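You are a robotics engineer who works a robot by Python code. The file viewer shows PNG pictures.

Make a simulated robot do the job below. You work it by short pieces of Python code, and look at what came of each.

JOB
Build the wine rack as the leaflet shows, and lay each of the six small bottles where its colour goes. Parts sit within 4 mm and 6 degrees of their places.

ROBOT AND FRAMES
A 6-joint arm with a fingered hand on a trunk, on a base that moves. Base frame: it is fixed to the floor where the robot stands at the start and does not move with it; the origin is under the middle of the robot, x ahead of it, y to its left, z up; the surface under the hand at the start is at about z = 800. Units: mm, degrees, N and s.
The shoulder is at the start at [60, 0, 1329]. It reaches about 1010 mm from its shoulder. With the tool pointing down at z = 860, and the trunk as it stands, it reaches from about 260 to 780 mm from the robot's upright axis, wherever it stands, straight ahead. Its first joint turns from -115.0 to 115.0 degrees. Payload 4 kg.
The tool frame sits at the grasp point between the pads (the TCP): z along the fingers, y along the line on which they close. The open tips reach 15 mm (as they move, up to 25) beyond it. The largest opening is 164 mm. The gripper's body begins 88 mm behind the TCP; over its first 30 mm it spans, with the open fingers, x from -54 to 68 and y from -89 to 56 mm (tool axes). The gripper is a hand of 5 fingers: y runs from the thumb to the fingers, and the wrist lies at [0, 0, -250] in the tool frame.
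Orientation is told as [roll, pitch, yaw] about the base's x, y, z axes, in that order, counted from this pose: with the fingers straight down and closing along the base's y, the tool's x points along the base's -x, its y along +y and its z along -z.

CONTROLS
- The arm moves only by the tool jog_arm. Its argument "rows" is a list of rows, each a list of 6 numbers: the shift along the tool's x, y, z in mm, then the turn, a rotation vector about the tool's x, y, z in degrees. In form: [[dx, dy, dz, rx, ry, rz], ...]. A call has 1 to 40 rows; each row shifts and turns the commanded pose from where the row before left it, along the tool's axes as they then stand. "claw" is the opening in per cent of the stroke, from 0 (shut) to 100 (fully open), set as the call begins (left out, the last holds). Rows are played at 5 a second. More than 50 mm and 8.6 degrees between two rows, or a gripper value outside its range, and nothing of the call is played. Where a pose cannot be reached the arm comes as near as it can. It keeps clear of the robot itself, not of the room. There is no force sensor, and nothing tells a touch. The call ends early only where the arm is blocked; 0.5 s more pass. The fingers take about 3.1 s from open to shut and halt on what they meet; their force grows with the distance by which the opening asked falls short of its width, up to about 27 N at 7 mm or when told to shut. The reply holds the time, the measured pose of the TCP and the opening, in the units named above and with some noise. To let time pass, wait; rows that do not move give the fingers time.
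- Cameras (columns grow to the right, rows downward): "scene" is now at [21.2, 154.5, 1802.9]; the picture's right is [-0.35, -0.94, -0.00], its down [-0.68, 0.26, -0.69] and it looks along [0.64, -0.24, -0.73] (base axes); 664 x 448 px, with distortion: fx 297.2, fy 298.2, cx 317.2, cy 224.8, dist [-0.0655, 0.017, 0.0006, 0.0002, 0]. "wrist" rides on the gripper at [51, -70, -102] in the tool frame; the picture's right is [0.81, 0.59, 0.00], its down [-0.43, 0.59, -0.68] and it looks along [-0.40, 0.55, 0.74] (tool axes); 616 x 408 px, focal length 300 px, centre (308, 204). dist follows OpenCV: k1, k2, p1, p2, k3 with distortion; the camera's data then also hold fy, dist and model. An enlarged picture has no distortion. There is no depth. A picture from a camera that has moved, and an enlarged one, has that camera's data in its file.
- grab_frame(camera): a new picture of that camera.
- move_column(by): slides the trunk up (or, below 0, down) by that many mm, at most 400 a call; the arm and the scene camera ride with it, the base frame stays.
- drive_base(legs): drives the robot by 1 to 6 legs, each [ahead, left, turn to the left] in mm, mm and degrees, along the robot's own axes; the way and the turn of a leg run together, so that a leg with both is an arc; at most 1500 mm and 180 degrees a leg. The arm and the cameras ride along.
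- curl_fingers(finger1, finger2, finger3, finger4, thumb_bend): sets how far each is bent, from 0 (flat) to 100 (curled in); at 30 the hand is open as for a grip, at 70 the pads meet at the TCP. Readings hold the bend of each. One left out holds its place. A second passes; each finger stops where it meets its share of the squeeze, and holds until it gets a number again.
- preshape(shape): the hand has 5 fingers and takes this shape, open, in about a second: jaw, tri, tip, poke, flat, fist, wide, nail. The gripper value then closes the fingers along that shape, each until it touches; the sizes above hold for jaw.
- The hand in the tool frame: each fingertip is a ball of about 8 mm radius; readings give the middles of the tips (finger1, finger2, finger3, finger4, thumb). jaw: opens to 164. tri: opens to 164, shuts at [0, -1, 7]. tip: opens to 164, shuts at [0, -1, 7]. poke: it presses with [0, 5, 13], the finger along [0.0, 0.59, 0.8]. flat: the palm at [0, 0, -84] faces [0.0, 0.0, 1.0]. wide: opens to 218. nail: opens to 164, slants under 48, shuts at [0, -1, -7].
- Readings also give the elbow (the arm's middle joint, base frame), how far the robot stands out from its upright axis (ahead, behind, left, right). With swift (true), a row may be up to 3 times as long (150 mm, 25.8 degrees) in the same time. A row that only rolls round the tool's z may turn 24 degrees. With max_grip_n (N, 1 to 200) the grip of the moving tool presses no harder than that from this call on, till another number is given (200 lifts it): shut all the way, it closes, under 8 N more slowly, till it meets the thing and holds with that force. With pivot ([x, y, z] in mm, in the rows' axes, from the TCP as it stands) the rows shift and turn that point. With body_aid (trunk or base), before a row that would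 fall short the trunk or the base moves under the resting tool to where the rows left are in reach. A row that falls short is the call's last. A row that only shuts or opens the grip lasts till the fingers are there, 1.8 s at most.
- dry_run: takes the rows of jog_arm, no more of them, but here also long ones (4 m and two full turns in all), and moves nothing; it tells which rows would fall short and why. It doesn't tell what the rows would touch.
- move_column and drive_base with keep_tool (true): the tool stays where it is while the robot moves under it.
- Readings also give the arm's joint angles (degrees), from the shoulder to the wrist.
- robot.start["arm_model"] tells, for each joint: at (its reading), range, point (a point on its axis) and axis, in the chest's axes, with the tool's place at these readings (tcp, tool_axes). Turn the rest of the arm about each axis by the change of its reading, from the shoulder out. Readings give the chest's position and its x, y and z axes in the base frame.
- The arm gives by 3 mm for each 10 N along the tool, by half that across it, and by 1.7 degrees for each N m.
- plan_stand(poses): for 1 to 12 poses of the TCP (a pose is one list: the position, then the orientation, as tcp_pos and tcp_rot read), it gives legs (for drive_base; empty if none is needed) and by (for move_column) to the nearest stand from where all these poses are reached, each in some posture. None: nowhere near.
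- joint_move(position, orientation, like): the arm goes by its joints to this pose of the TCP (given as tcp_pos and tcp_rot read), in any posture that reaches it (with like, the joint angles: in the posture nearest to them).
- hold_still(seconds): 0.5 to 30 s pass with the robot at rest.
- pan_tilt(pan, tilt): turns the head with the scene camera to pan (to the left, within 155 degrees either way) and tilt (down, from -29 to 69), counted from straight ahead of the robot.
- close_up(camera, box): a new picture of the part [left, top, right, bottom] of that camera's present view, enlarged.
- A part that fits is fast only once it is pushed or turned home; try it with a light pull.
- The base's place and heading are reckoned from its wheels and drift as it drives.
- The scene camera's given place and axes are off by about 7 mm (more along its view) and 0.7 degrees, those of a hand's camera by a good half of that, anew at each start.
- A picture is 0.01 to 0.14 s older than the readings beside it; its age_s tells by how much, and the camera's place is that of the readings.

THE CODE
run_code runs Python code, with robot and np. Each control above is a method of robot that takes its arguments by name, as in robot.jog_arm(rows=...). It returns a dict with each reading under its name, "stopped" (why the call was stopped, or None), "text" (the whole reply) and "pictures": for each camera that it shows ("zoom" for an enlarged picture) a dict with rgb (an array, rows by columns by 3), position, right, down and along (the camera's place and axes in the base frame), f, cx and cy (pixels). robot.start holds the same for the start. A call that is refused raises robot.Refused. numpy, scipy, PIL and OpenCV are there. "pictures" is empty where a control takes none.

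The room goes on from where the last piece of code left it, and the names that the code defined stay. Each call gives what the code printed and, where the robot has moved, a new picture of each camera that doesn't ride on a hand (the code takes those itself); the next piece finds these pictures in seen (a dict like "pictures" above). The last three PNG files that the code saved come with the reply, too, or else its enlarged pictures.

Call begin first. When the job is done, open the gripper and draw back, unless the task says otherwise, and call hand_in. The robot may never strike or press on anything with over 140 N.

Request:
begin()

```text
The code runs in /workdir/runs/start0.
time_s: 0.0
tcp_pos: [323.3, -364.4, 1125.6]
tcp_rot: [0.0, 0.1, 0.0]
grip_width: 164.1
shape: jaw
bend: [30.0, 30.0, 30.0, 30.0, 30.0]
fingertips: [[84.7, -27.8, 6.7], [53.0, 72.8, 6.8], [-53.4, 73.7, 7.5], [-85.6, -27.8, 6.3], [0.3, -89.9, 6.8]]
joint angles: [54.1, 18.6, 0.0, 119.5, 0.0, 41.9, -144.1]
elbow: [148.2, -119.2, 1651.1]
trunk travel left (down, up): [-857.0, 133.0]
robot x, y, heading: [-0.8, 5.5, -0.1]
stands out: [420.0, 308.0, 308.0, 463.0]
chest position: [1.4, -0.7, 1328.6]
chest axes: [[1.0, 0.0, -0.0006], [0.0, 1.0, 0.0005], [0.0006, -0.0005, 1.0]]
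head pan, tilt: [-20.6, 46.6]
at 0 s; pictures: scene
```

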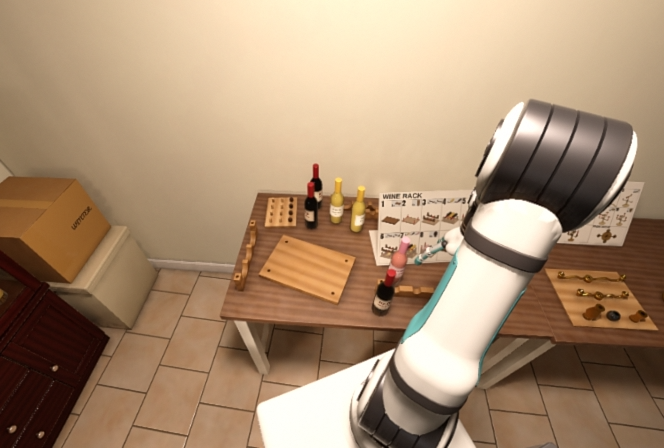

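```python
import pprint
s=robot.start
for k,v in s.items():
    if k!='pictures': print(k, v)
print({k:v for k,v in s['pictures']['scene'].items() if k!='rgb'})
r=robot.close_up(camera='scene',box=[220,150,440,320])
r=robot.close_up(camera='scene',box=[365,180,485,270])
r=robot.grab_frame(camera='wrist')
from PIL import Image
Image.fromarray(r['pictures']['wrist']['rgb']).save('w.png')
```

```text
stopped None
text time_s: 0.0
tcp_pos: [323.3, -364.4, 1125.6]
tcp_rot: [0.0, 0.1, 0.0]
grip_width: 164.1
shape: jaw
bend: [30.0, 30.0, 30.0, 30.0, 30.0]
fingertips: [[84.7, -27.8, 6.7], [53.0, 72.8, 6.8], [-53.4, 73.7, 7.5], [-85.6, -27.8, 6.3], [0.3, -89.9, 6.8]]
joint angles: [54.1, 18.6, 0.0, 119.5, 0.0, 41.9, -144.1]
elbow: [148.2, -119.2, 1651.1]
trunk travel left (down, up): [-857.0, 133.0]
robot x, y, heading: [-0.8, 5.5, -0.1]
stands out: [420.0, 308.0, 308.0, 463.0]
chest position: [1.4, -0.7, 1328.6]
chest axes: [[1.0, 0.0, -0.0006], [0.0, 1.0, 0.0005], [0.0006, -0.0005, 1.0]]
head pan, tilt: [-20.6, 46.6]
time_s 0.0
tcp_pos [323.3, -364.4, 1125.6]
tcp_rot [0.0, 0.1, 0.0]
grip_width 164.1
shape jaw
bend [30.0, 30.0, 30.0, 30.0, 30.0]
fingertips [[84.7, -27.8, 6.7], [53.0, 72.8, 6.8], [-53.4, 73.7, 7.5], [-85.6, -27.8, 6.3], [0.3, -89.9, 6.8]]
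joint angles [54.1, 18.6, 0.0, 119.5, 0.0, 41.9, -144.1]
elbow [148.2, -119.2, 1651.1]
trunk travel left (down, up) [-857.0, 133.0]
robot x, y, heading [-0.8, 5.5, -0.1]
stands out [420.0, 308.0, 308.0, 463.0]
chest position [1.4, -0.7, 1328.6]
chest axes [[1.0, 0.0, -0.0006], [0.0, 1.0, 0.0005], [0.0006, -0.0005, 1.0]]
head pan, tilt [-20.6, 46.6]
arm_model {'at': [54.12, 18.57, 0.0, 119.53, -0.02, 41.9, -144.1], 'range': [[-112.0, 112.0], [-18.0, 155.0], [0.0, 0.0], [2.0, 147.0], [-164.0, 164.0], [-81.0, 81.0], [-172.0, 172.0]], 'point': [[59.3, 0.6, -99.6], [59.2, 0.6, 0.4], [78.9, -26.7, 100.7], [146.5, -120.2, 322.5], [214.2, -213.7, 252.3], [321.9, -362.5, 47.8], [321.9, -362.6, -22.2]], 'axis': [[0.0006, -0.0005, -1.0], [0.8102, 0.5861, 0.0002], [0.0, 0.0, 0.0], [0.8102, 0.5861, 0.0002], [0.3919, -0.5414, -0.7438], [0.8101, 0.5863, 0.0], [0.0005, -0.0006, -1.0]], 'slides': [False, False, False, False, False, False, False], 'tcp': [322.0, -362.7, -202.2], 'tool_axes': [[-1.0, 0.0001, -0.0005], [0.0001, 1.0, -0.0006], [0.0005, -0.0006, -1.0]]}
{'position': array([  21.2,  154.5, 1802.9]), 'right': array([-3.518e-01, -9.361e-01, -2.000e-04]), 'down': array([-0.6808,  0.256 , -0.6863]), 'along': array([ 0.6424, -0.2413, -0.7274]), 'f': 297.2, 'cx': 317.2, 'cy': 224.8, 'fy': 298.2, 'dist': array([-0.0655,  0.017 ,  0.0006,  0.0002,  0.    ]), 'model': 'radial', 'age_s': 0.02}
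at 0 s; pictures: w.png
```

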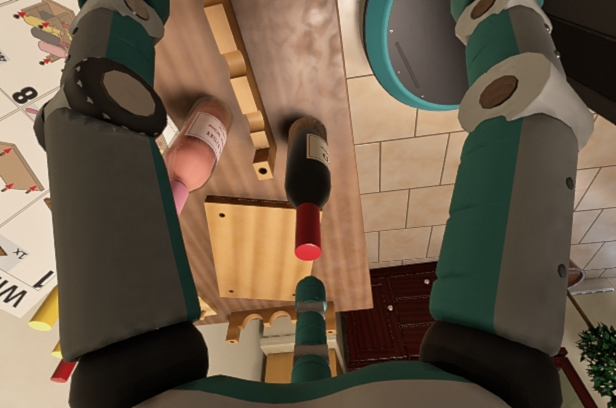

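```python
import numpy as np, cv2, time
from PIL import Image
from scipy.spatial.transform import Rotation as Ro
np.set_printoptions(precision=2,suppress=True)
R0=np.diag([-1.,1,-1])
def rot_of(rpy): return Ro.from_euler('xyz',rpy,degrees=True).as_matrix()@R0
def rpy_of(R): return Ro.from_matrix(R@R0.T).as_euler('xyz',degrees=True)
def save(p,name,scale=1):
    im=Image.fromarray(p['rgb'] if isinstance(p,dict) else p)
    if scale!=1: im=im.resize((int(im.width*scale),int(im.height*scale)),Image.LANCZOS)
    im.save(name)
def zoom(cam,box,name=None):
    r=robot.close_up(camera=cam,box=[int(b) for b in box]); p=r['pictures']['zoom']
    if name: save(p,name)
    return p
def grab(cam,name=None,scale=1):
    r=robot.grab_frame(camera=cam); p=r['pictures'][cam]
    if name: save(p,name,scale)
    return p
a=zoom('scene',[220,150,440,320],'a.png')
b=zoom('scene',[365,180,485,270],'b.png')
c=zoom('scene',[530,170,664,340],'c.png')
print(a['rgb'].shape,{k:v for k,v in a.items() if k!='rgb'})
```

```text
(447, 664, 3) {'position': array([  21.2,  154.5, 1802.9]), 'right': array([-0.35, -0.94, -0.  ]), 'down': array([-0.68,  0.26, -0.69]), 'along': array([ 0.64, -0.24, -0.73]), 'f': 771.8, 'cx': 297.7, 'cy': 196.5, 'age_s': 0.02}
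at 0 s; pictures: a.png, b.png, c.png
```

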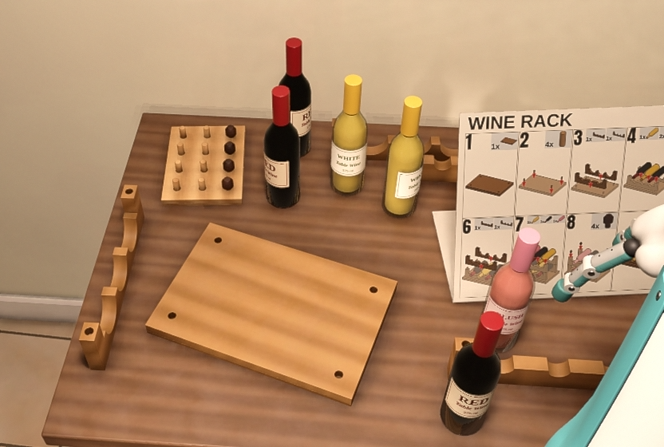

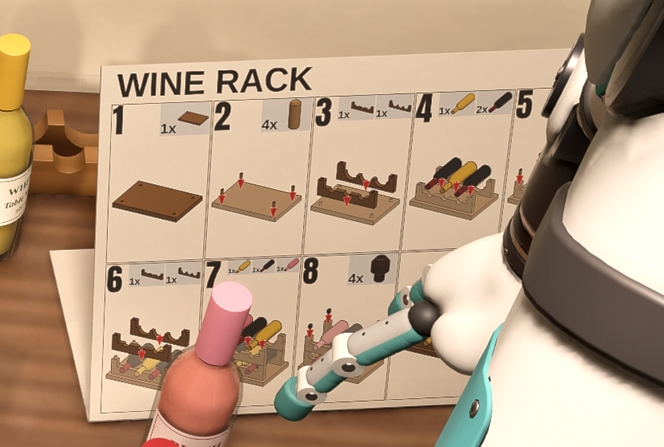

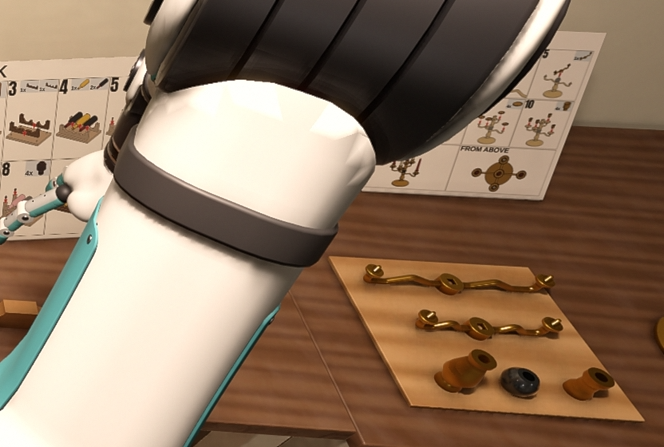

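```python
S={'last':robot.start}
def upd(r):
    if r is not None and 'tcp_pos' in r: S['last']=r
    if r.get('stopped'): print('STOPPED:',r['stopped'])
    return r
def pose():
    r=S['last']; return np.array(r['tcp_pos'],float), rot_of(r['tcp_rot'])
def ray(p,u,v):
    if 'dist' in p and p.get('dist') is not None and np.any(np.array(p['dist'])!=0):
        K=np.array([[p['f'],0,p['cx']],[0,p.get('fy',p['f']),p['cy']],[0,0,1]])
        x,y=cv2.undistortPoints(np.array([[[u,v]]],float),K,np.array(p['dist']))[0,0]
    else: x=(u-p['cx'])/p['f']; y=(v-p['cy'])/p.get('fy',p['f'])
    d=x*np.array(p['right'])+y*np.array(p['down'])+np.array(p['along'])
    return np.array(p['position'],float), d/np.linalg.norm(d)
def onz(p,u,v,z):
    o,d=ray(p,u,v); return o+d*(z-o[2])/d[2]
def proj(p,P):
    P=np.atleast_2d(np.array(P,float))-np.array(p['position'])
    X=np.stack([P@p['right'],P@p['down'],P@p['along']],1)
    x=X[:,0]/X[:,2]; y=X[:,1]/X[:,2]
    if p.get('dist') is not None:
        k1,k2,p1,p2,k3=p['dist']; r2=x*x+y*y; g=1+k1*r2+k2*r2**2+k3*r2**3
        x,y=x*g+2*p1*x*y+p2*(r2+2*x*x), y*g+p1*(r2+2*y*y)+2*p2*x*y
    return np.stack([p['f']*x+p['cx'],p.get('fy',p['f'])*y+p['cy']],1)
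def tri(obs):
    A=np.zeros((3,3));b=np.zeros(3)
    rs=[ray(*o) for o in obs]
    for o,d in rs:
        M=np.eye(3)-np.outer(d,d);A+=M;b+=M@o
    X=np.linalg.solve(A,b)
    return X,[float(np.linalg.norm(np.cross(X-o,d))) for o,d in rs]
def mkrows(p0,Ra,p1,Rb,step=30,astep=6):
    rv=Ro.from_matrix(Ra.T@Rb).as_rotvec(degrees=True)
    n=int(max(1,np.ceil(np.linalg.norm(p1-p0)/step),np.ceil(np.linalg.norm(rv)/astep)))
    rows=[];R=Ra.copy();dR=Ro.from_rotvec(rv/n,degrees=True).as_matrix()
    for i in range(n):
        rows.append([float(x) for x in list(R.T@(p1-p0)/n)+list(rv/n)]); R=R@dR
    return rows
def move(p1=None,R1=None,step=30,astep=6,show=True,**kw):
    p0,Ra=pose()
    p1=p0 if p1 is None else np.array(p1,float)
    if R1 is None: R1=Ra
    elif np.ndim(R1)==1: R1=rot_of(R1)
    rows=mkrows(p0,Ra,p1,R1,step,astep)
    for i in range(0,len(rows),40):
        r=upd(robot.jog_arm(rows=rows[i:i+40],**kw))
        if r.get('stopped'): break
    if show: print('t',r['time_s'],r['tcp_pos'],r['tcp_rot'],'w',r['grip_width'],'J',r['joint angles'])
    return r
for n,(u,v) in dict(c1=(143,114),c2=(44,434),b1=(210,222),b2=(397,281),b3=(351,401),b4=(146,326),lf=(453,302)).items(): print(n,onz(a,u,v,800))
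r=move([200,-520,1200],[0,0,0])
print(r['text'])
```

```text
c1 [1226.04   30.24  800.  ]
c2 [607.37 309.64 800.  ]
b1 [903.53 -14.61 800.  ]
b2 [ 674.25 -262.51  800.  ]
b3 [ 504.   -108.14  800.  ]
b4 [732.22 137.42 800.  ]
lf [ 605.6  -327.46  800.  ]
t 2.9 [199.3, -518.9, 1200.3] [0.1, 0.2, 0.0] w 164.1 J [74.9, 23.3, 0.0, 99.6, 0.0, 57.1, -164.8]
time_s: 2.9
tcp_pos: [199.3, -518.9, 1200.3]
tcp_rot: [0.1, 0.2, 0.0]
grip_width: 164.1
shape: jaw
bend: [30.0, 30.0, 30.0, 30.0, 30.0]
fingertips: [[84.7, -27.8, 6.7], [53.0, 72.8, 6.8], [-53.4, 73.7, 7.5], [-85.6, -27.8, 6.3], [0.3, -89.9, 6.8]]
joint angles: [74.9, 23.3, 0.0, 99.6, 0.0, 57.1, -164.8]
elbow: [103.7, -173.5, 1634.9]
joints allow a turn about the tool's z of: [330.0, 0.0]
trunk travel left (down, up): [-857.0, 133.0]
robot x, y, heading: [-0.8, 5.5, -0.1]
stands out: [308.0, 308.0, 308.0, 617.0]
chest position: [-0.4, -1.5, 1329.7]
chest axes: [[1.0, 0.0, -0.0002], [0.0, 1.0, 0.0009], [0.0002, -0.0009, 1.0]]
head pan, tilt: [-20.6, 46.6]
at 3 s; pictures: scene
```

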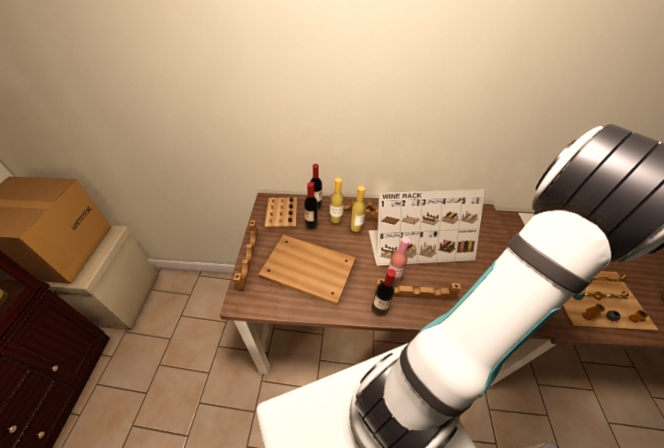

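```python
a=zoom('scene',[370,185,490,270],'a.png')
b=zoom('scene',[425,195,487,237],'b.png')
c=zoom('scene',[420,226,482,268],'c.png')
p=seen['scene']
for n,(u,v) in dict(c1=(259,190),c2=(221,317),c3=(400,332),c4=(494,205)).items(): print(n,onz(p,u,v,800))
```

```text
c1 [1248.32   18.67  800.  ]
c2 [600.99 309.32 800.  ]
c3 [ 324.09 -268.92  800.  ]
c4 [  720.31 -1065.62   800.  ]
at 3 s; pictures: a.png, b.png, c.png
```

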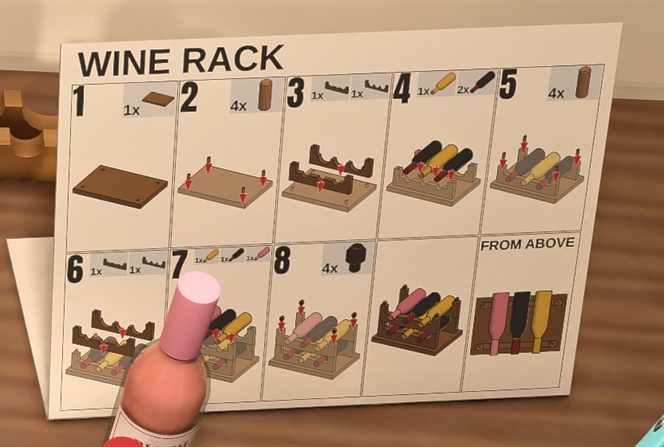

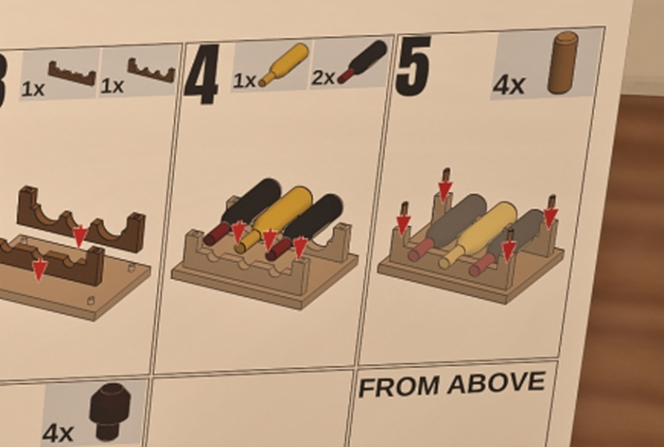

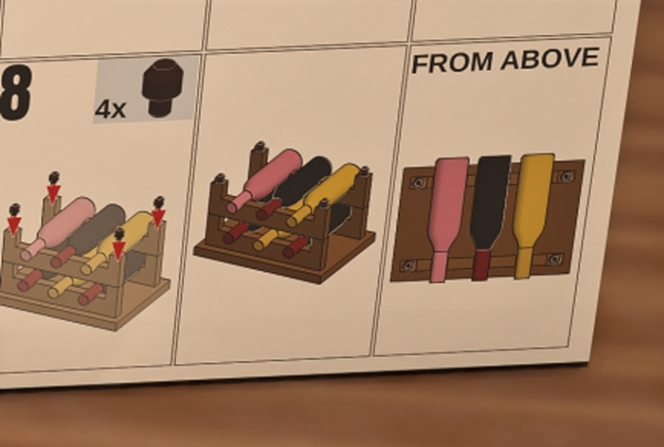

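```python
b=zoom('scene',[380,195,442,237],'a.png')
c=zoom('scene',[376,226,438,268],'b.png')
c=zoom('scene',[250,185,330,239],'c.png')
```

```text
at 3 s; pictures: a.png, b.png, c.png
```

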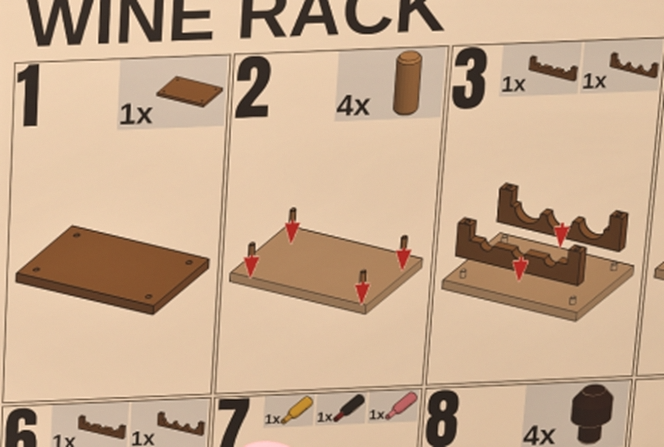

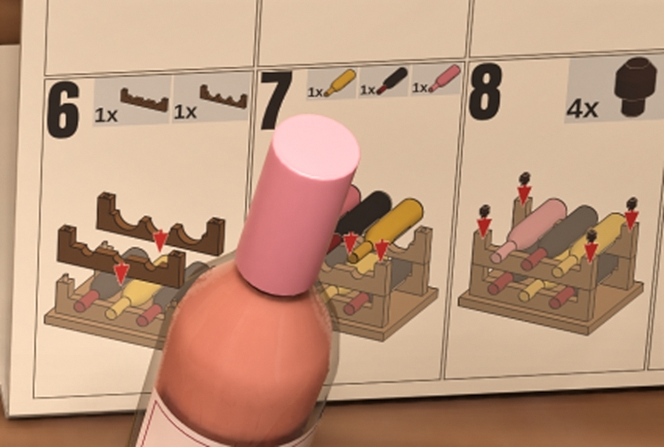

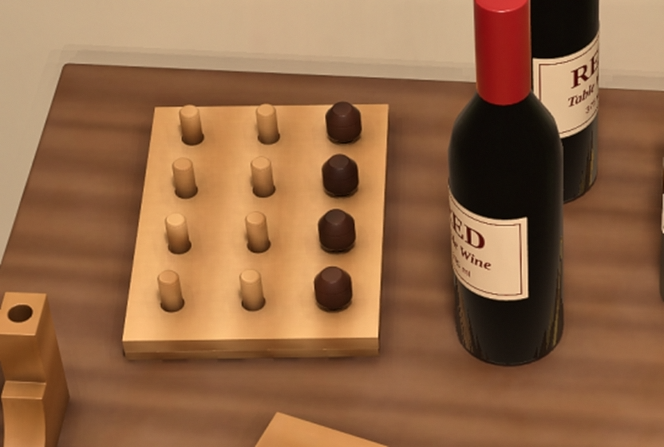

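```python
b=zoom('scene',[190,215,310,296],'a.png')
c=zoom('scene',[370,255,470,322],'b.png')
c=zoom('scene',[320,175,410,236],'c.png')
```

```text
at 3 s; pictures: a.png, b.png, c.png
```

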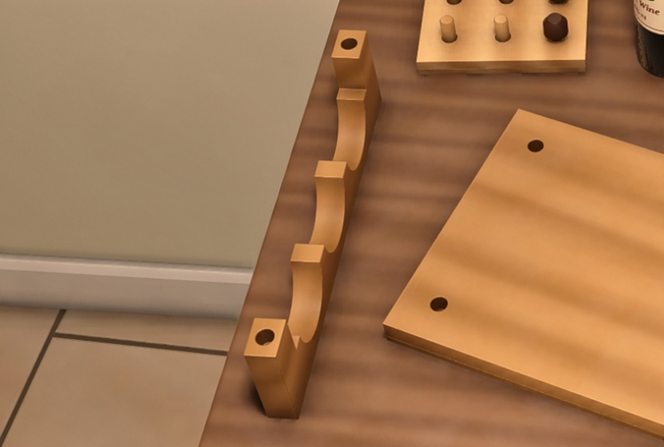

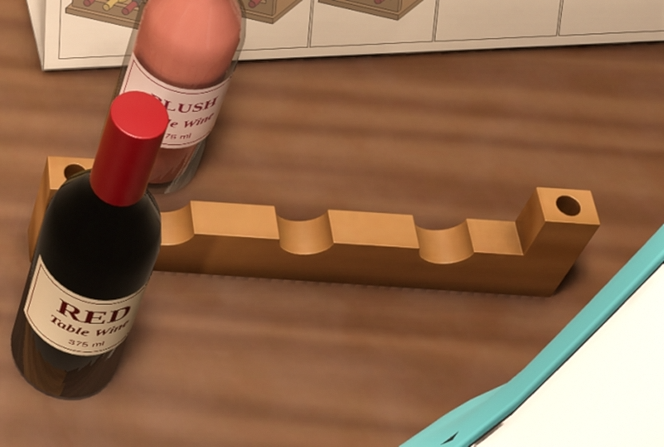

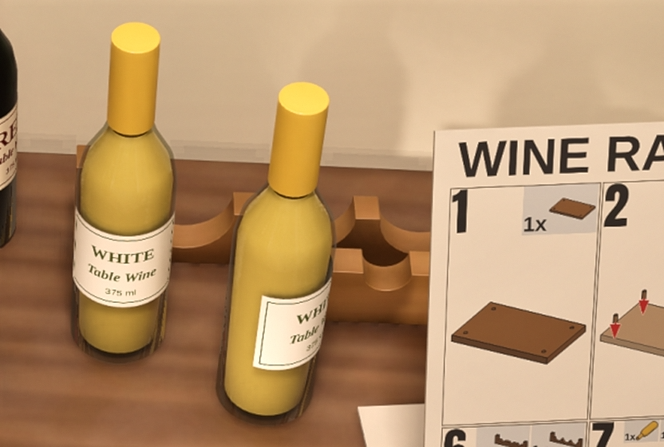

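```python
P0=grab('scene')
for i,(pn,tl) in enumerate([(30,55),(100,55),(-20,69)]):
    upd(robot.pan_tilt(pan=pn,tilt=tl)); globals()['L%d'%i]=grab('scene','abc'[i]+'.png')
r=upd(robot.pan_tilt(pan=-20,tilt=46))
```

```text
at 10 s; pictures: scene, a.png, b.png, c.png
```

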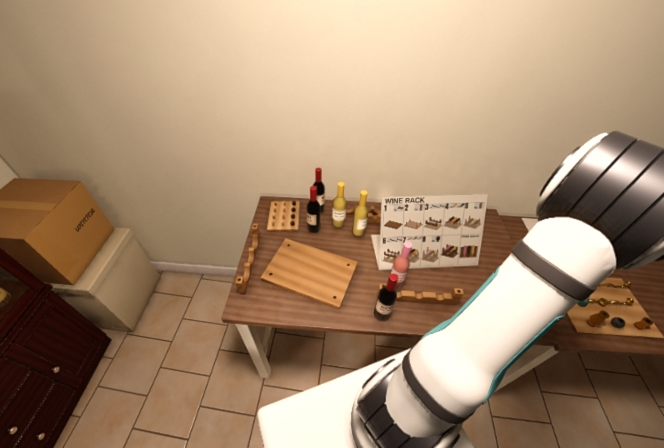

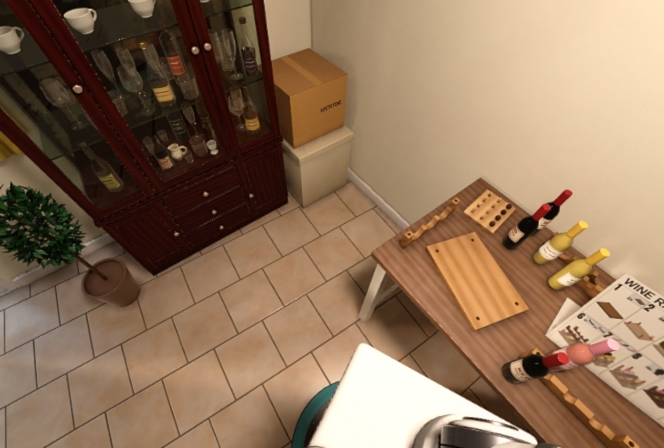

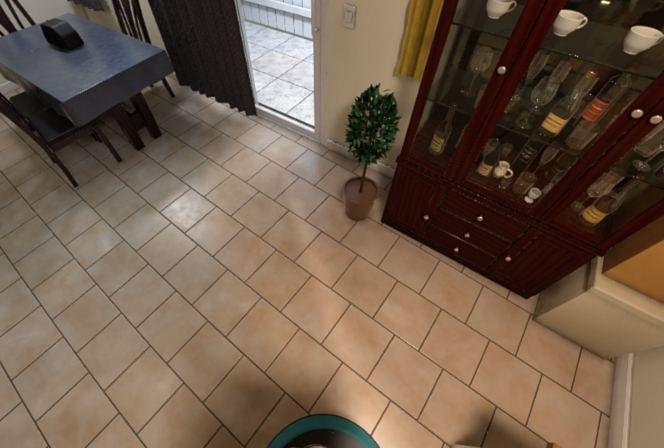

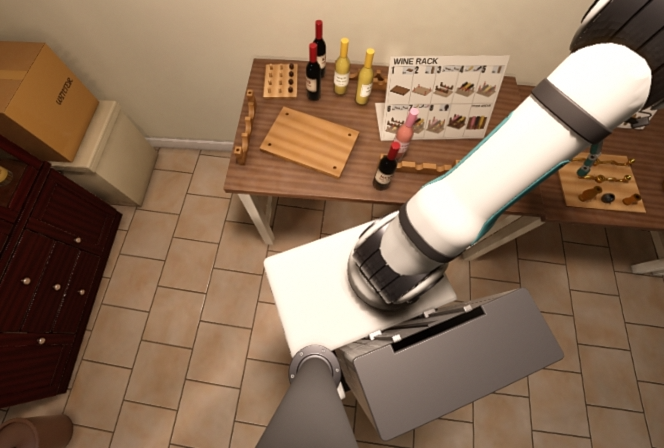

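```python
def ortho(p,c,ang,half,res,z,name=None,grid=None):
    # up = heading ang, left = ang+90 ; c centre
    a=np.radians(ang); U=np.array([np.cos(a),np.sin(a),0]); V=np.array([-np.sin(a),np.cos(a),0])
    hu,hv=half if np.ndim(half) else (half,half)
    H=int(2*hu/res);W=int(2*hv/res)
    jj,ii=np.meshgrid(np.arange(W),np.arange(H))
    P=np.array([c[0],c[1],z])+((H/2-ii)*res)[...,None]*U+((W/2-jj)*res)[...,None]*V
    uv=proj(p,P.reshape(-1,3)).reshape(H,W,2).astype(np.float32)
    im=cv2.remap(p['rgb'],uv[...,0],uv[...,1],cv2.INTER_CUBIC)
    if grid:
        for k in range(-int(hu//grid),int(hu//grid)+1):
            y=int(H/2-k*grid/res); cv2.line(im,(0,y),(8,y),(0,255,255),1); cv2.putText(im,str(k*grid),(10,y+4),0,0.35,(0,255,255),1)
        for k in range(-int(hv//grid),int(hv//grid)+1):
            x=int(W/2-k*grid/res); cv2.line(im,(x,0),(x,8),(0,255,255),1); cv2.putText(im,str(k*grid),(x-10,20),0,0.35,(0,255,255),1)
    if name: save(im,name)
    return im
Z=zoom('scene',[210,150,500,345])
ortho(Z,[700,-330],-25,(420,650),1.2,800,'a.png',100)
ortho(L0,[600,500],-25,(1200,1400),3,0,'b.png',200)
print(S['last']['text'])
```

```text
time_s: 9.9
tcp_pos: [198.9, -519.0, 1200.4]
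tcp_rot: [0.1, 0.2, 0.0]
grip_width: 164.1
shape: jaw
bend: [30.0, 30.0, 30.0, 30.0, 30.0]
fingertips: [[84.7, -27.8, 6.7], [53.0, 72.8, 6.8], [-53.4, 73.7, 7.5], [-85.6, -27.8, 6.3], [0.3, -89.9, 6.8]]
joint angles: [74.9, 23.3, 0.0, 99.6, 0.0, 57.2, -164.9]
elbow: [103.7, -173.5, 1634.9]
trunk travel left (down, up): [-857.0, 133.0]
robot x, y, heading: [-0.8, 5.5, -0.1]
stands out: [308.0, 308.0, 308.0, 618.0]
chest position: [-0.4, -1.6, 1329.7]
chest axes: [[1.0, 0.0, -0.0002], [0.0, 1.0, 0.001], [0.0002, -0.001, 1.0]]
head pan, tilt: [-20.0, 45.9]
at 10 s; pictures: a.png, b.png
```

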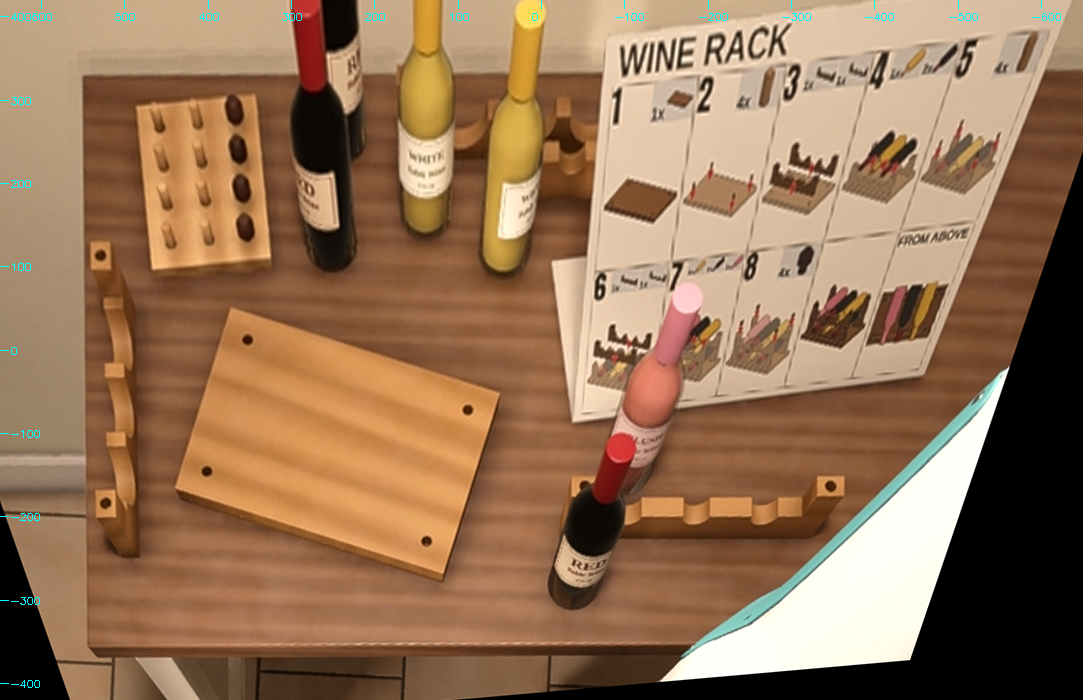

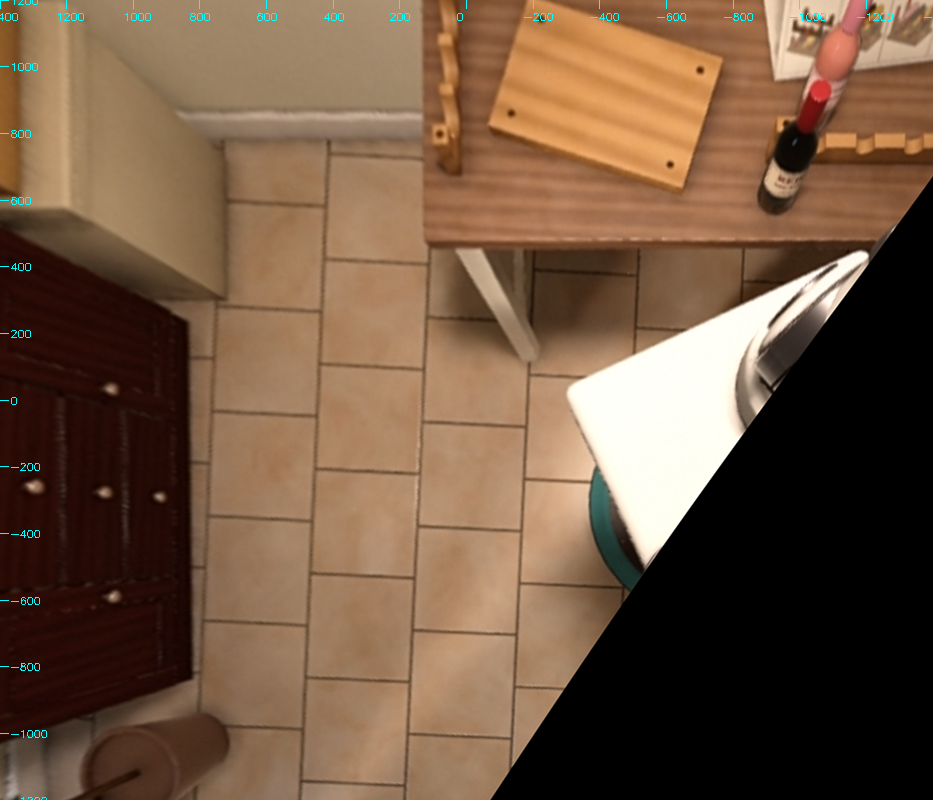

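```python
for sh in ['tri','tip','nail','jaw']:
    r=upd(robot.preshape(shape=sh)); print(sh,r['grip_width'],r['bend'],r['fingertips'])
    for c in [40,20,8,0]:
        r=upd(robot.jog_arm(rows=[[0]*6]*2,claw=c)); r=upd(robot.hold_still(seconds=1.0)); print('  ',c,r['grip_width'],r['bend'],r['fingertips'])
        if c==8 and sh!='tri': grab('wrist',sh+'.png')
```

```text
tri 164.1 [11.0, 30.0, 30.0, 11.0, 22.0] [[106.1, -35.1, -6.4], [53.0, 72.8, 6.8], [-53.4, 73.7, 7.5], [-107.2, -34.7, -6.7], [0.3, -89.9, 6.8]]
   40 64.5 [0.0, 54.0, 54.0, 0.0, 54.0] [[113.0, -35.5, -11.9], [24.1, 33.0, 7.1], [-24.1, 32.8, 5.9], [-113.0, -36.0, -11.0], [-0.2, -40.2, 6.6]]
   20 32.9 [9.0, 62.0, 62.0, 0.0, 62.0] [[108.2, -35.0, -6.1], [14.0, 19.3, 6.7], [-14.2, 18.7, 6.8], [-113.0, -36.0, -11.0], [-0.3, -23.8, 6.1]]
   8 12.9 [0.0, 67.0, 67.0, 0.0, 67.0] [[112.9, -36.9, -11.2], [9.7, 11.1, 7.1], [-9.0, 10.9, 7.0], [-112.4, -36.9, -10.8], [0.5, -13.7, 6.2]]
   0 0.2 [20.0, 68.0, 68.0, 25.0, 70.0] [[94.7, -31.1, 2.5], [6.4, 4.0, 9.3], [-6.4, 3.4, 10.0], [-91.0, -29.5, 4.0], [0.1, -3.9, 4.6]]
tip 154.9 [12.0, 33.0, 33.0, 0.0, 32.0] [[105.7, -33.4, -4.8], [50.4, 67.7, 9.0], [-50.4, 68.5, 9.0], [-112.6, -36.0, -10.1], [0.2, -83.1, 9.3]]
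   40 65.2 [0.0, 54.0, 54.0, 0.0, 54.0] [[111.6, -35.4, -8.9], [24.1, 33.3, 5.8], [-24.1, 33.2, 5.7], [-111.6, -36.6, -11.1], [-0.8, -41.7, 7.2]]
   20 32.7 [5.0, 62.0, 62.0, 0.0, 62.0] [[109.0, -35.3, -8.5], [13.6, 20.0, 5.7], [-13.6, 19.9, 6.3], [-113.7, -37.2, -10.6], [0.0, -25.1, 7.3]]
   8 13.3 [0.0, 67.0, 67.0, 0.0, 67.0] [[109.3, -36.9, -7.8], [9.6, 12.8, 6.4], [-7.3, 12.0, 6.0], [-112.0, -36.6, -9.3], [0.4, -14.7, 6.8]]
   0 0.1 [20.0, 69.0, 68.0, 18.0, 70.0] [[95.7, -30.8, 2.2], [5.9, 5.0, 8.6], [-5.6, 4.7, 8.3], [-99.1, -31.8, 1.1], [-0.6, -2.3, 5.1]]
nail 152.9 [0.0, 34.0, 32.0, 0.0, 33.0] [[112.2, -36.8, -10.9], [47.8, 65.3, 10.4], [-50.9, 68.2, 8.5], [-112.4, -35.7, -9.9], [-0.2, -82.5, 9.4]]
   40 65.4 [8.0, 55.0, 55.0, 0.0, 50.0] [[109.9, -35.2, -7.3], [24.5, 33.1, 3.1], [-24.3, 32.2, 3.1], [-110.8, -35.4, -8.1], [-0.1, -40.7, 1.4]]
   20 33.1 [0.0, 67.0, 67.0, 0.0, 56.0] [[111.9, -36.5, -9.9], [13.9, 20.5, -7.4], [-13.2, 20.2, -8.1], [-112.6, -37.1, -11.0], [0.2, -25.2, -8.4]]
   8 13.1 [0.0, 73.0, 72.0, 0.0, 61.0] [[110.4, -36.5, -9.4], [8.7, 12.4, -8.4], [-8.9, 11.6, -6.7], [-112.2, -35.9, -10.3], [0.4, -15.2, -6.7]]
   0 0.0 [20.0, 75.0, 75.0, 26.0, 89.0] [[95.5, -30.9, 2.3], [5.7, 4.4, -7.1], [-5.0, 4.3, -6.6], [-90.3, -29.0, 4.0], [0.5, -4.9, -7.2]]
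jaw 160.2 [30.0, 33.0, 34.0, 30.0, 32.0] [[86.0, -28.1, 5.5], [50.8, 67.4, 9.0], [-48.4, 66.3, 9.6], [-85.9, -27.4, 6.3], [-0.7, -84.2, 8.6]]
   40 66.3 [54.0, 54.0, 54.0, 54.0, 54.0] [[38.2, -12.1, 6.3], [24.0, 33.3, 6.1], [-23.7, 33.6, 6.4], [-37.8, -11.9, 5.7], [-0.3, -41.1, 6.0]]
   20 32.0 [62.0, 62.0, 62.0, 62.0, 62.0] [[23.3, -6.8, 7.5], [13.9, 20.6, 6.1], [-13.7, 19.2, 7.1], [-23.3, -7.3, 6.8], [-0.2, -24.0, 7.3]]
   8 13.3 [67.0, 67.0, 67.0, 67.0, 67.0] [[14.6, -3.8, 6.8], [8.9, 11.9, 5.8], [-7.8, 11.9, 6.4], [-14.4, -4.4, 6.5], [0.1, -15.2, 7.3]]
   0 0.2 [68.0, 68.0, 68.0, 69.0, 70.0] [[7.7, -2.1, 9.1], [5.5, 7.2, 8.9], [-4.3, 5.6, 10.0], [-7.9, -1.8, 7.9], [-0.4, -6.3, 6.2]]
at 60 s; pictures: scene, tip.png, nail.png, jaw.png
```

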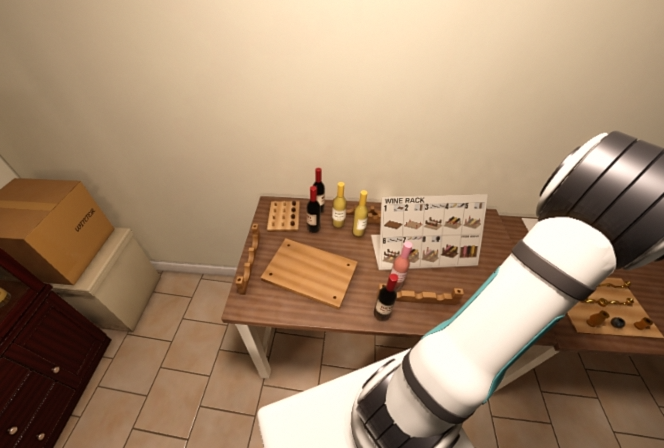

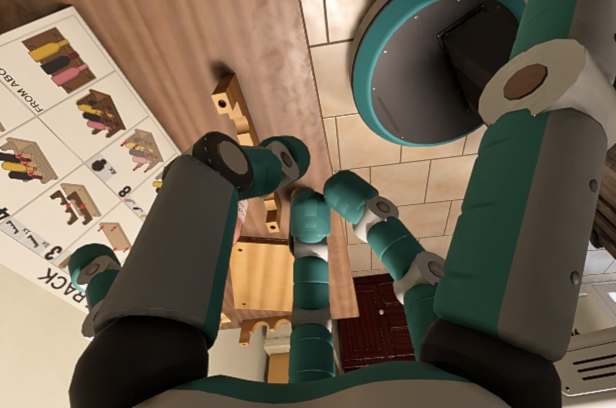

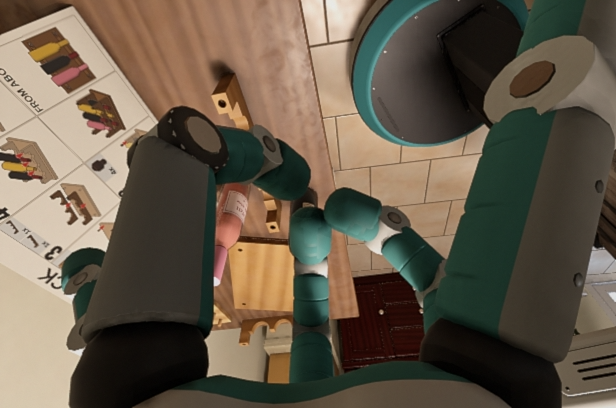

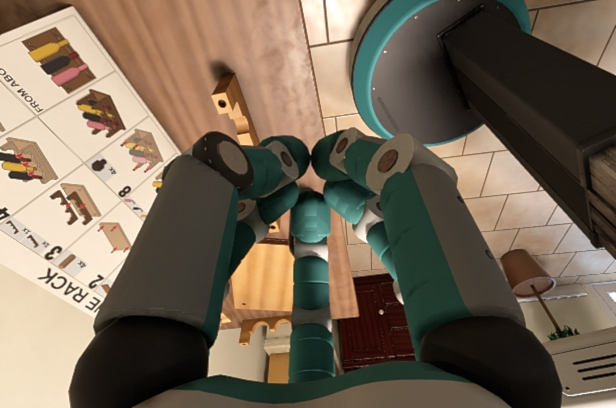

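```python
def Rz(a): return Ro.from_euler('z',a,degrees=True).as_matrix()
def Ry(a): return Ro.from_euler('y',a,degrees=True).as_matrix()
def Rx(a): return Ro.from_euler('x',a,degrees=True).as_matrix()
TF={'R':Rz(25),'t':np.zeros(3)}
def toW(p): return TF['R']@np.array(p,float)+TF['t']
def toB(p): return TF['R'].T@(np.array(p,float)-TF['t'])
def pose(r=None):
    r=r or S['last']; return toW(r['tcp_pos']), TF['R']@rot_of(r['tcp_rot'])
def basepose():
    x,y,h=S['last']['robot x, y, heading']; p=toW([x,y,0]); return np.array([p[0],p[1],h+np.degrees(np.arctan2(TF['R'][1,0],TF['R'][0,0]))])
CAL={'wrist':np.zeros(6),'scene':np.zeros(6)}
def camfix(p,cal=None):
    c=CAL[p['cam']] if cal is None else cal
    M=p['M0']@Ro.from_rotvec(c[3:],degrees=True).as_matrix()
    q=dict(p); q['position']=p['o0']+p['M0']@c[:3]; q['right'],q['down'],q['along']=M.T
    return q
def conv(p,cam,r):
    q=dict(p); q['cam']=cam
    M=np.stack([p['right'],p['down'],p['along']],1).astype(float); u,_,vt=np.linalg.svd(M); M=u@vt
    q['M0']=TF['R']@M; q['o0']=toW(p['position'])
    q['tcp']=pose(r if 'tcp_pos' in r else None)
    return camfix(q)
def zoom(cam,box,name=None):
    r=robot.close_up(camera=cam,box=[int(round(b)) for b in box]); 
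    if 'tcp_pos' in r: upd(r)
    p=conv(r['pictures']['zoom'],cam,r)
    if name: save(p,name)
    return p
def grab(cam,name=None,scale=1):
    r=robot.grab_frame(camera=cam)
    if 'tcp_pos' in r: upd(r)
    p=conv(r['pictures'][cam],cam,r)
    if name: save(p,name,scale)
    return p
def st(r=None):
    r=r or S['last']; p,R=pose(r); print('t',r['time_s'],'W',p,rpy_of(R),'w',r['grip_width'],'J',r['joint angles'],'chest',round(r['chest position'][2]))
def move(p1=None,R1=None,step=30,astep=6,show=True,**kw):
    p0,Ra=pose()
    p1=p0 if p1 is None else np.array(p1,float)
    if R1 is None: R1=Ra
    elif np.ndim(R1)==1: R1=rot_of(R1)
    rows=mkrows(p0,Ra,p1,R1,step,astep)
    for i in range(0,len(rows),40):
        r=upd(robot.jog_arm(rows=rows[i:i+40],**kw))
        if r.get('stopped'): break
    if show: st()
    p,R=pose()
    if np.linalg.norm(p-p1)>4 and 'pivot' not in kw: print('  OFF by',p-p1)
    return r
def drive(U,V,h=0,**kw):
    b=basepose(); d=Rz(-b[2])@np.array([U-b[0],V-b[1],0]); dh=h-b[2]
    legs=[[float(d[0]),float(d[1]),0]]
    if abs(dh)>0.7: legs.append([0,0,float(dh)])
    r=upd(robot.drive_base(legs=legs,**kw)); print('base',basepose()); return r
upd(robot.preshape(shape='tri'))
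move([330,-250,1250],[0,0,25])
drive(110,200,0)
upd(robot.pan_tilt(pan=-8,tilt=52))
st()
r=robot.grab_frame(camera='wrist'); print(r['text'], {k:v for k,v in r['pictures']['wrist'].items() if k!='rgb'})
```

```text
t 62.7 W [ 329.72 -250.64 1249.8 ] [ 0.   0.2 25. ] w 163.7 J [70.0, -2.0, 0.0, 124.2, -0.1, 57.7, -160.0] chest 1329
base [108.83 190.88   0.4 ]
t 66.8 W [ 307.56 -170.71 1249.6 ] [-0.2 -0.3  0.6] w 163.7 J [70.2, -2.2, 0.0, 124.4, 0.4, 57.4, -160.4] chest 1328
taken {'position': array([ 132.6, -327.2, 1351.2]), 'right': array([-0.49,  0.87, -0.01]), 'down': array([0.64, 0.37, 0.68]), 'along': array([ 0.59,  0.33, -0.74]), 'f': 300.5, 'cx': 308.0, 'cy': 204.0, 'age_s': 0.023}
at 67 s; pictures: scene
```

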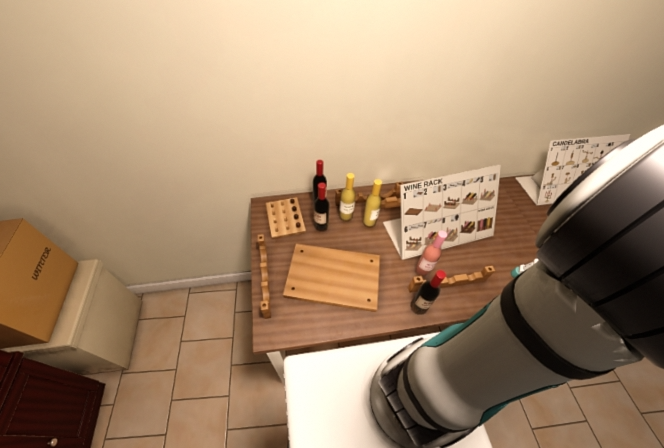

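```python
move([470,200,1200],[0,0,-70])
move([500,330,1050],[0,0,-70])
w=grab('wrist','a.png',1.5)
print(proj(w,[[785,347,818],[702,85,818],[545,135,818],[628,398,818]]))
```

```text
t 69.5 W [ 393.96   19.52 1223.6 ] [  0.2   0.2 -36.3] w 163.7 J [39.0, -17.5, 0.0, 143.0, 0.3, 54.6, -92.2] chest 1329
  OFF by [ -76.04 -180.48   23.6 ]
t 70.6 W [ 417.14   73.69 1193.5 ] [ -0.2   0.  -42.5] w 163.7 J [26.8, -15.5, 0.0, 146.7, -0.3, 48.9, -73.7] chest 1329
  OFF by [ -82.86 -256.31  143.5 ]
[[392.4  226.12]
 [284.81 179.59]
 [328.55 111.5 ]
 [447.58 176.08]]
at 71 s; pictures: scene, a.png
```

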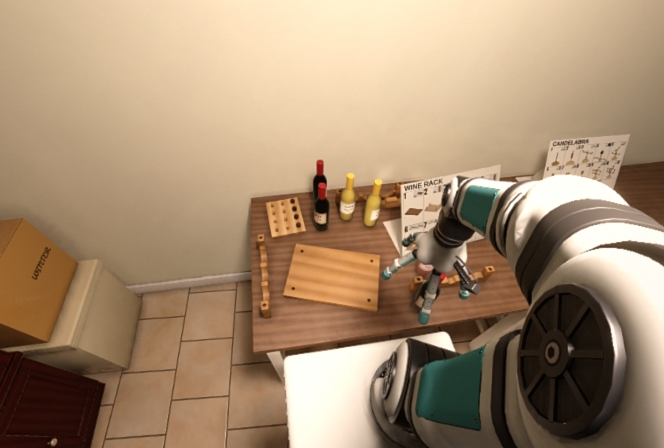

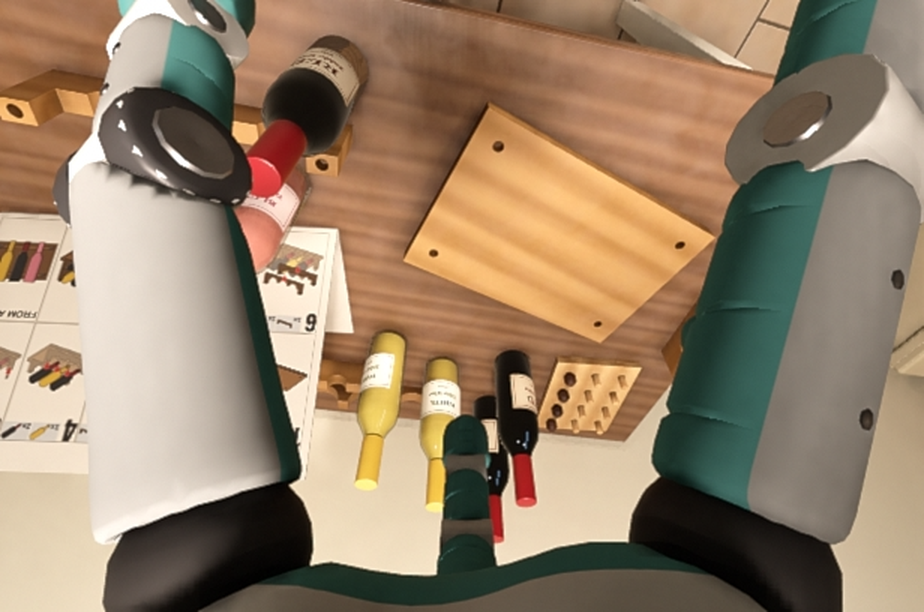

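```python
AM=robot.start['arm_model']
def fk(q):
    R=np.eye(3);t=np.zeros(3)
    for i in range(7):
        if i==2: continue
        ax=np.array(AM['axis'][i]);ax=ax/np.linalg.norm(ax);pt=np.array(AM['point'][i])
        Ri=Ro.from_rotvec(ax*np.radians(q[i]-AM['at'][i])).as_matrix()
        t=R@(pt-Ri@pt)+t; R=R@Ri
    return R@np.array(AM['tcp'])+t, R@np.array(AM['tool_axes']).T
def ik(p,R,base=None,cz=None,q0=None):
    b=basepose() if base is None else base
    cz=S['last']['chest position'][2] if cz is None else cz
    Rb=Rz(-b[2]); pc=Rb@(np.array(p,float)-np.array([b[0],b[1],cz])); Rc=Rb@R
    w=pc-250*Rc[:,2]-np.array([59.2,0.6,0.4])
    j1=np.degrees(np.arctan2(-w[1],w[0])); r=np.hypot(w[0],w[1]); D=np.hypot(r,w[2]); L1,L2=354.9,406.1
    c=(D*D-L1*L1-L2*L2)/(2*L1*L2)
    if abs(c)>1: return None,-99
    e=np.degrees(np.arccos(c)); a1=np.degrees(np.arctan2(r,w[2])-np.arctan2(L2*np.sin(np.radians(e)),L1+L2*c))
    j2=a1-6.26; j4=e+6.26+5.53
    Rf=Rz(-j1)@Ry(j2+j4); M=Rf.T@Rc
    A=Ro.from_matrix(M).as_euler('ZYZ',degrees=True) if abs(M[2,2])<0.99999 else np.array([0,0,np.degrees(np.arctan2(M[1,0],M[0,0]))])
    wrap=lambda x:(x+180)%360-180
    sols=[np.array([j1,j2,0,j4,wrap(A[0]),A[1],wrap(A[2]-90)]),np.array([j1,j2,0,j4,wrap(A[0]+180),-A[1],wrap(A[2]+90)])]
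    q0=np.array(S['last']['joint angles'] if q0 is None else q0)
    q=min(sols,key=lambda s:np.abs(s-q0)[4:].sum())
    rg=np.array(AM['range']); m=np.minimum(q-rg[:,0],rg[:,1]-q); m[2]=99; m[3]=min(m[3],e-5)
    return q,m.min()
print(ik(*pose()),S['last']['joint angles'])
print(fk(S['last']['joint angles']))
```

```text
(array([ 25.73, -15.06,   0.  , 146.16,  -0.25,  48.96, -72.56]), np.float64(0.8412891563009453)) [26.8, -15.5, 0.0, 146.7, -0.3, 48.9, -73.7]
(array([ 302.25, -123.29, -136.06]), array([[-0.73,  0.68, -0.  ],
       [ 0.68,  0.73, -0.  ],
       [-0.  , -0.  , -1.  ]]))
at 71 s; pictures: none, as the robot has not moved
```

```python
def basepose():
    r=S['last']; p=toW(r['chest position']); x=TF['R']@np.array(r['chest axes'][0]); return np.array([p[0],p[1],np.degrees(np.arctan2(x[1],x[0]))])
def asR(R): return rot_of(R) if np.ndim(R)==1 else np.array(R)
def pathcheck(p0,Ra,p1,Rb,n=12,q0=None,**kw):
    rv=Ro.from_matrix(Ra.T@Rb).as_rotvec(); q=q0 if q0 is not None else np.array(S['last']['joint angles']); worst=(99,None,None)
    for s in np.linspace(0,1,n+1)[1:]:
        qn,m=ik(p0+(p1-p0)*s,Ra@Ro.from_rotvec(rv*s).as_matrix(),q0=q,**kw)
        if qn is not None and np.abs(qn-q).max()>100: m=-50
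        if m<worst[0]: worst=(m,s,qn)
        if qn is None: break
        q=qn
    return worst,q
class Bad(Exception): pass
def move(p1=None,R1=None,step=30,astep=6,show=True,chk=True,tol=5,**kw):
    p0,Ra=pose()
    p1=p0 if p1 is None else np.array(p1,float)
    R1=Ra if R1 is None else asR(R1)
    if chk:
        w,q=pathcheck(p0,Ra,p1,R1)
        if w[0]<0.5: raise Bad('path infeasible %s'%(w,))
    rows=mkrows(p0,Ra,p1,R1,step,astep)
    for i in range(0,len(rows),40):
        r=upd(robot.jog_arm(rows=rows[i:i+40],**kw))
        if r.get('stopped'): st(); raise Bad(r['text'])
    if show: st()
    p,R=pose()
    if np.linalg.norm(p-p1)>tol and 'pivot' not in kw: raise Bad('OFF by %s\n%s'%(p-p1,r['text']))
    return r
print(basepose(),ik(*pose()))
move([560,220,1150],[0,0,-70])
move([560,300,1000],[0,0,-70])
w=grab('wrist','a.png',1.5)
```

```text
[111.7  194.42   0.59] (array([ 26.76, -15.24,   0.  , 146.31,  -0.25,  48.99, -73.5 ]), np.float64(0.6865725574237445))
t 73.0 W [ 559.38  221.78 1151.1 ] [ -0.1   0.1 -69.7] w 163.7 J [-3.4, 7.5, 0.0, 129.9, 0.1, 42.6, -16.3] chest 1329
t 74.7 W [564.04 299.1  999.2 ] [  0.3   0.1 -70.4] w 163.7 J [-14.2, 31.1, 0.0, 127.1, 0.4, 21.4, -5.2] chest 1329
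at 75 s; pictures: scene, a.png
```

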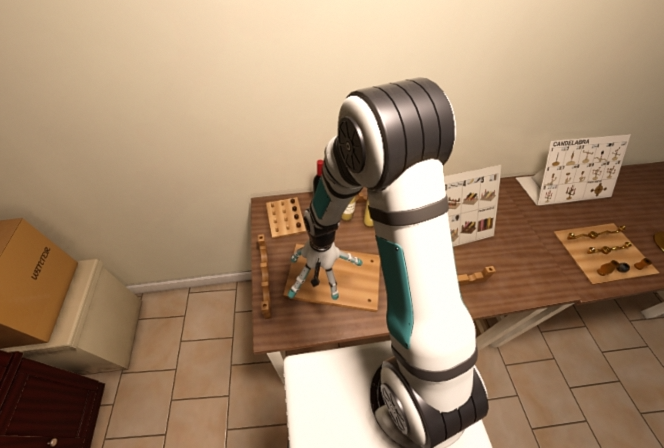

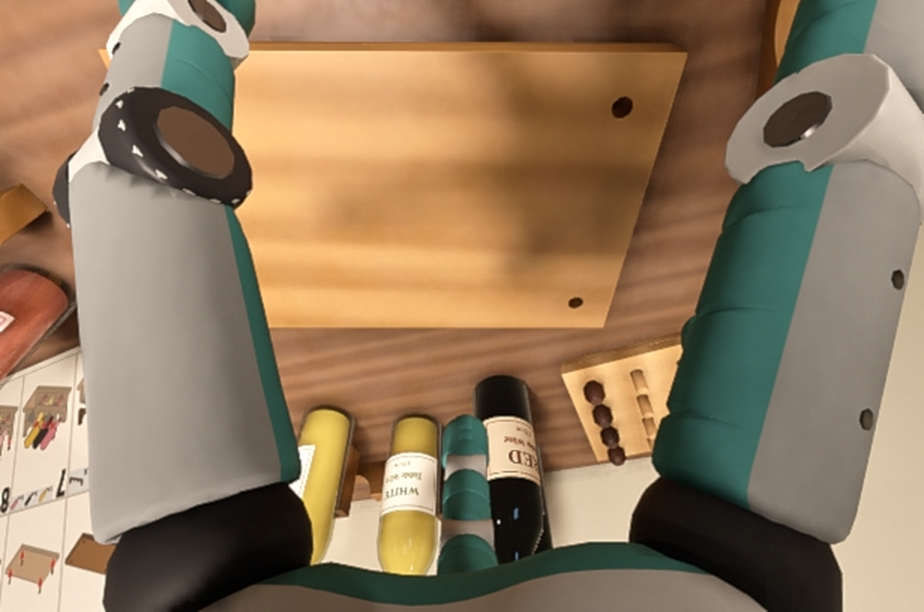

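```python
for i in range(4):
    r=upd(robot.hold_still(seconds=0.5)); st()
for i in range(4):
    r=upd(robot.jog_arm(rows=[[0]*6])); st()
def zbox(cam,u,v,k=6):
    W,H=(616,408) if cam=='wrist' else (664,448)
    w,h=W/k,H/k; l=min(max(u-w/2,0),W-w); t=min(max(v-h/2,0),H-h); return [l,t,l+w,t+h]
def zat(cam,P,k=6,name=None,base=None):
    base=base or grab(cam); u,v=proj(base,P)[0]; return zoom(cam,zbox(cam,u,v,k),name)
z1=zoom('wrist',zbox('wrist',415,71),'a.png'); z2=zoom('wrist',zbox('wrist',383,202),'b.png')
print({k:v for k,v in z1.items() if k!='rgb'}, z1['rgb'].shape)
```

```text
t 75.2 W [563.73 299.06 999.2 ] [  0.3   0.1 -70.4] w 163.7 J [-14.2, 31.1, 0.0, 127.1, 0.6, 21.4, -5.4] chest 1329
t 75.7 W [563.68 298.93 999.2 ] [  0.3   0.1 -70.4] w 163.7 J [-14.2, 31.1, 0.0, 127.1, 0.6, 21.4, -5.5] chest 1329
t 76.2 W [563.68 298.93 999.3 ] [  0.3   0.1 -70.4] w 163.7 J [-14.2, 31.1, 0.0, 127.1, 0.6, 21.4, -5.5] chest 1329
t 76.7 W [563.68 298.93 999.2 ] [  0.3   0.1 -70.4] w 163.7 J [-14.2, 31.1, 0.0, 127.1, 0.6, 21.4, -5.5] chest 1329
t 77.0 W [563.68 298.93 999.2 ] [  0.3   0.2 -70.4] w 163.7 J [-14.2, 31.1, 0.0, 127.1, 0.6, 21.4, -5.5] chest 1329
t 77.3 W [563.68 298.93 999.2 ] [  0.3   0.1 -70.3] w 163.7 J [-14.2, 31.1, 0.0, 127.1, 0.6, 21.4, -5.5] chest 1329
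t 77.6 W [563.68 298.93 999.3 ] [  0.3   0.1 -70.3] w 163.7 J [-14.2, 31.1, 0.0, 127.1, 0.6, 21.4, -5.5] chest 1329
t 77.9 W [563.68 298.93 999.2 ] [  0.3   0.1 -70.3] w 163.7 J [-14.2, 31.1, 0.0, 127.1, 0.6, 21.4, -5.5] chest 1329
{'position': array([ 478.83,  324.02, 1100.4 ]), 'right': array([0.28, 0.96, 0.  ]), 'down': array([ 0.7 , -0.21,  0.68]), 'along': array([ 0.65, -0.19, -0.73]), 'f': 1803.3, 'cx': -334.0, 'cy': 1002.0, 'age_s': 0.037, 'cam': 'wrist', 'M0': array([[ 0.28,  0.7 ,  0.65],
       [ 0.96, -0.21, -0.19],
       [ 0.  ,  0.68, -0.73]]), 'o0': array([ 478.83,  324.02, 1100.4 ]), 'tcp': (array([563.68, 298.93, 999.2 ]), array([[-0.34,  0.94,  0.  ],
       [ 0.94,  0.34,  0.  ],
       [ 0.  ,  0.01, -1.  ]]))} (408, 616, 3)
at 78 s; pictures: scene, a.png, b.png
```

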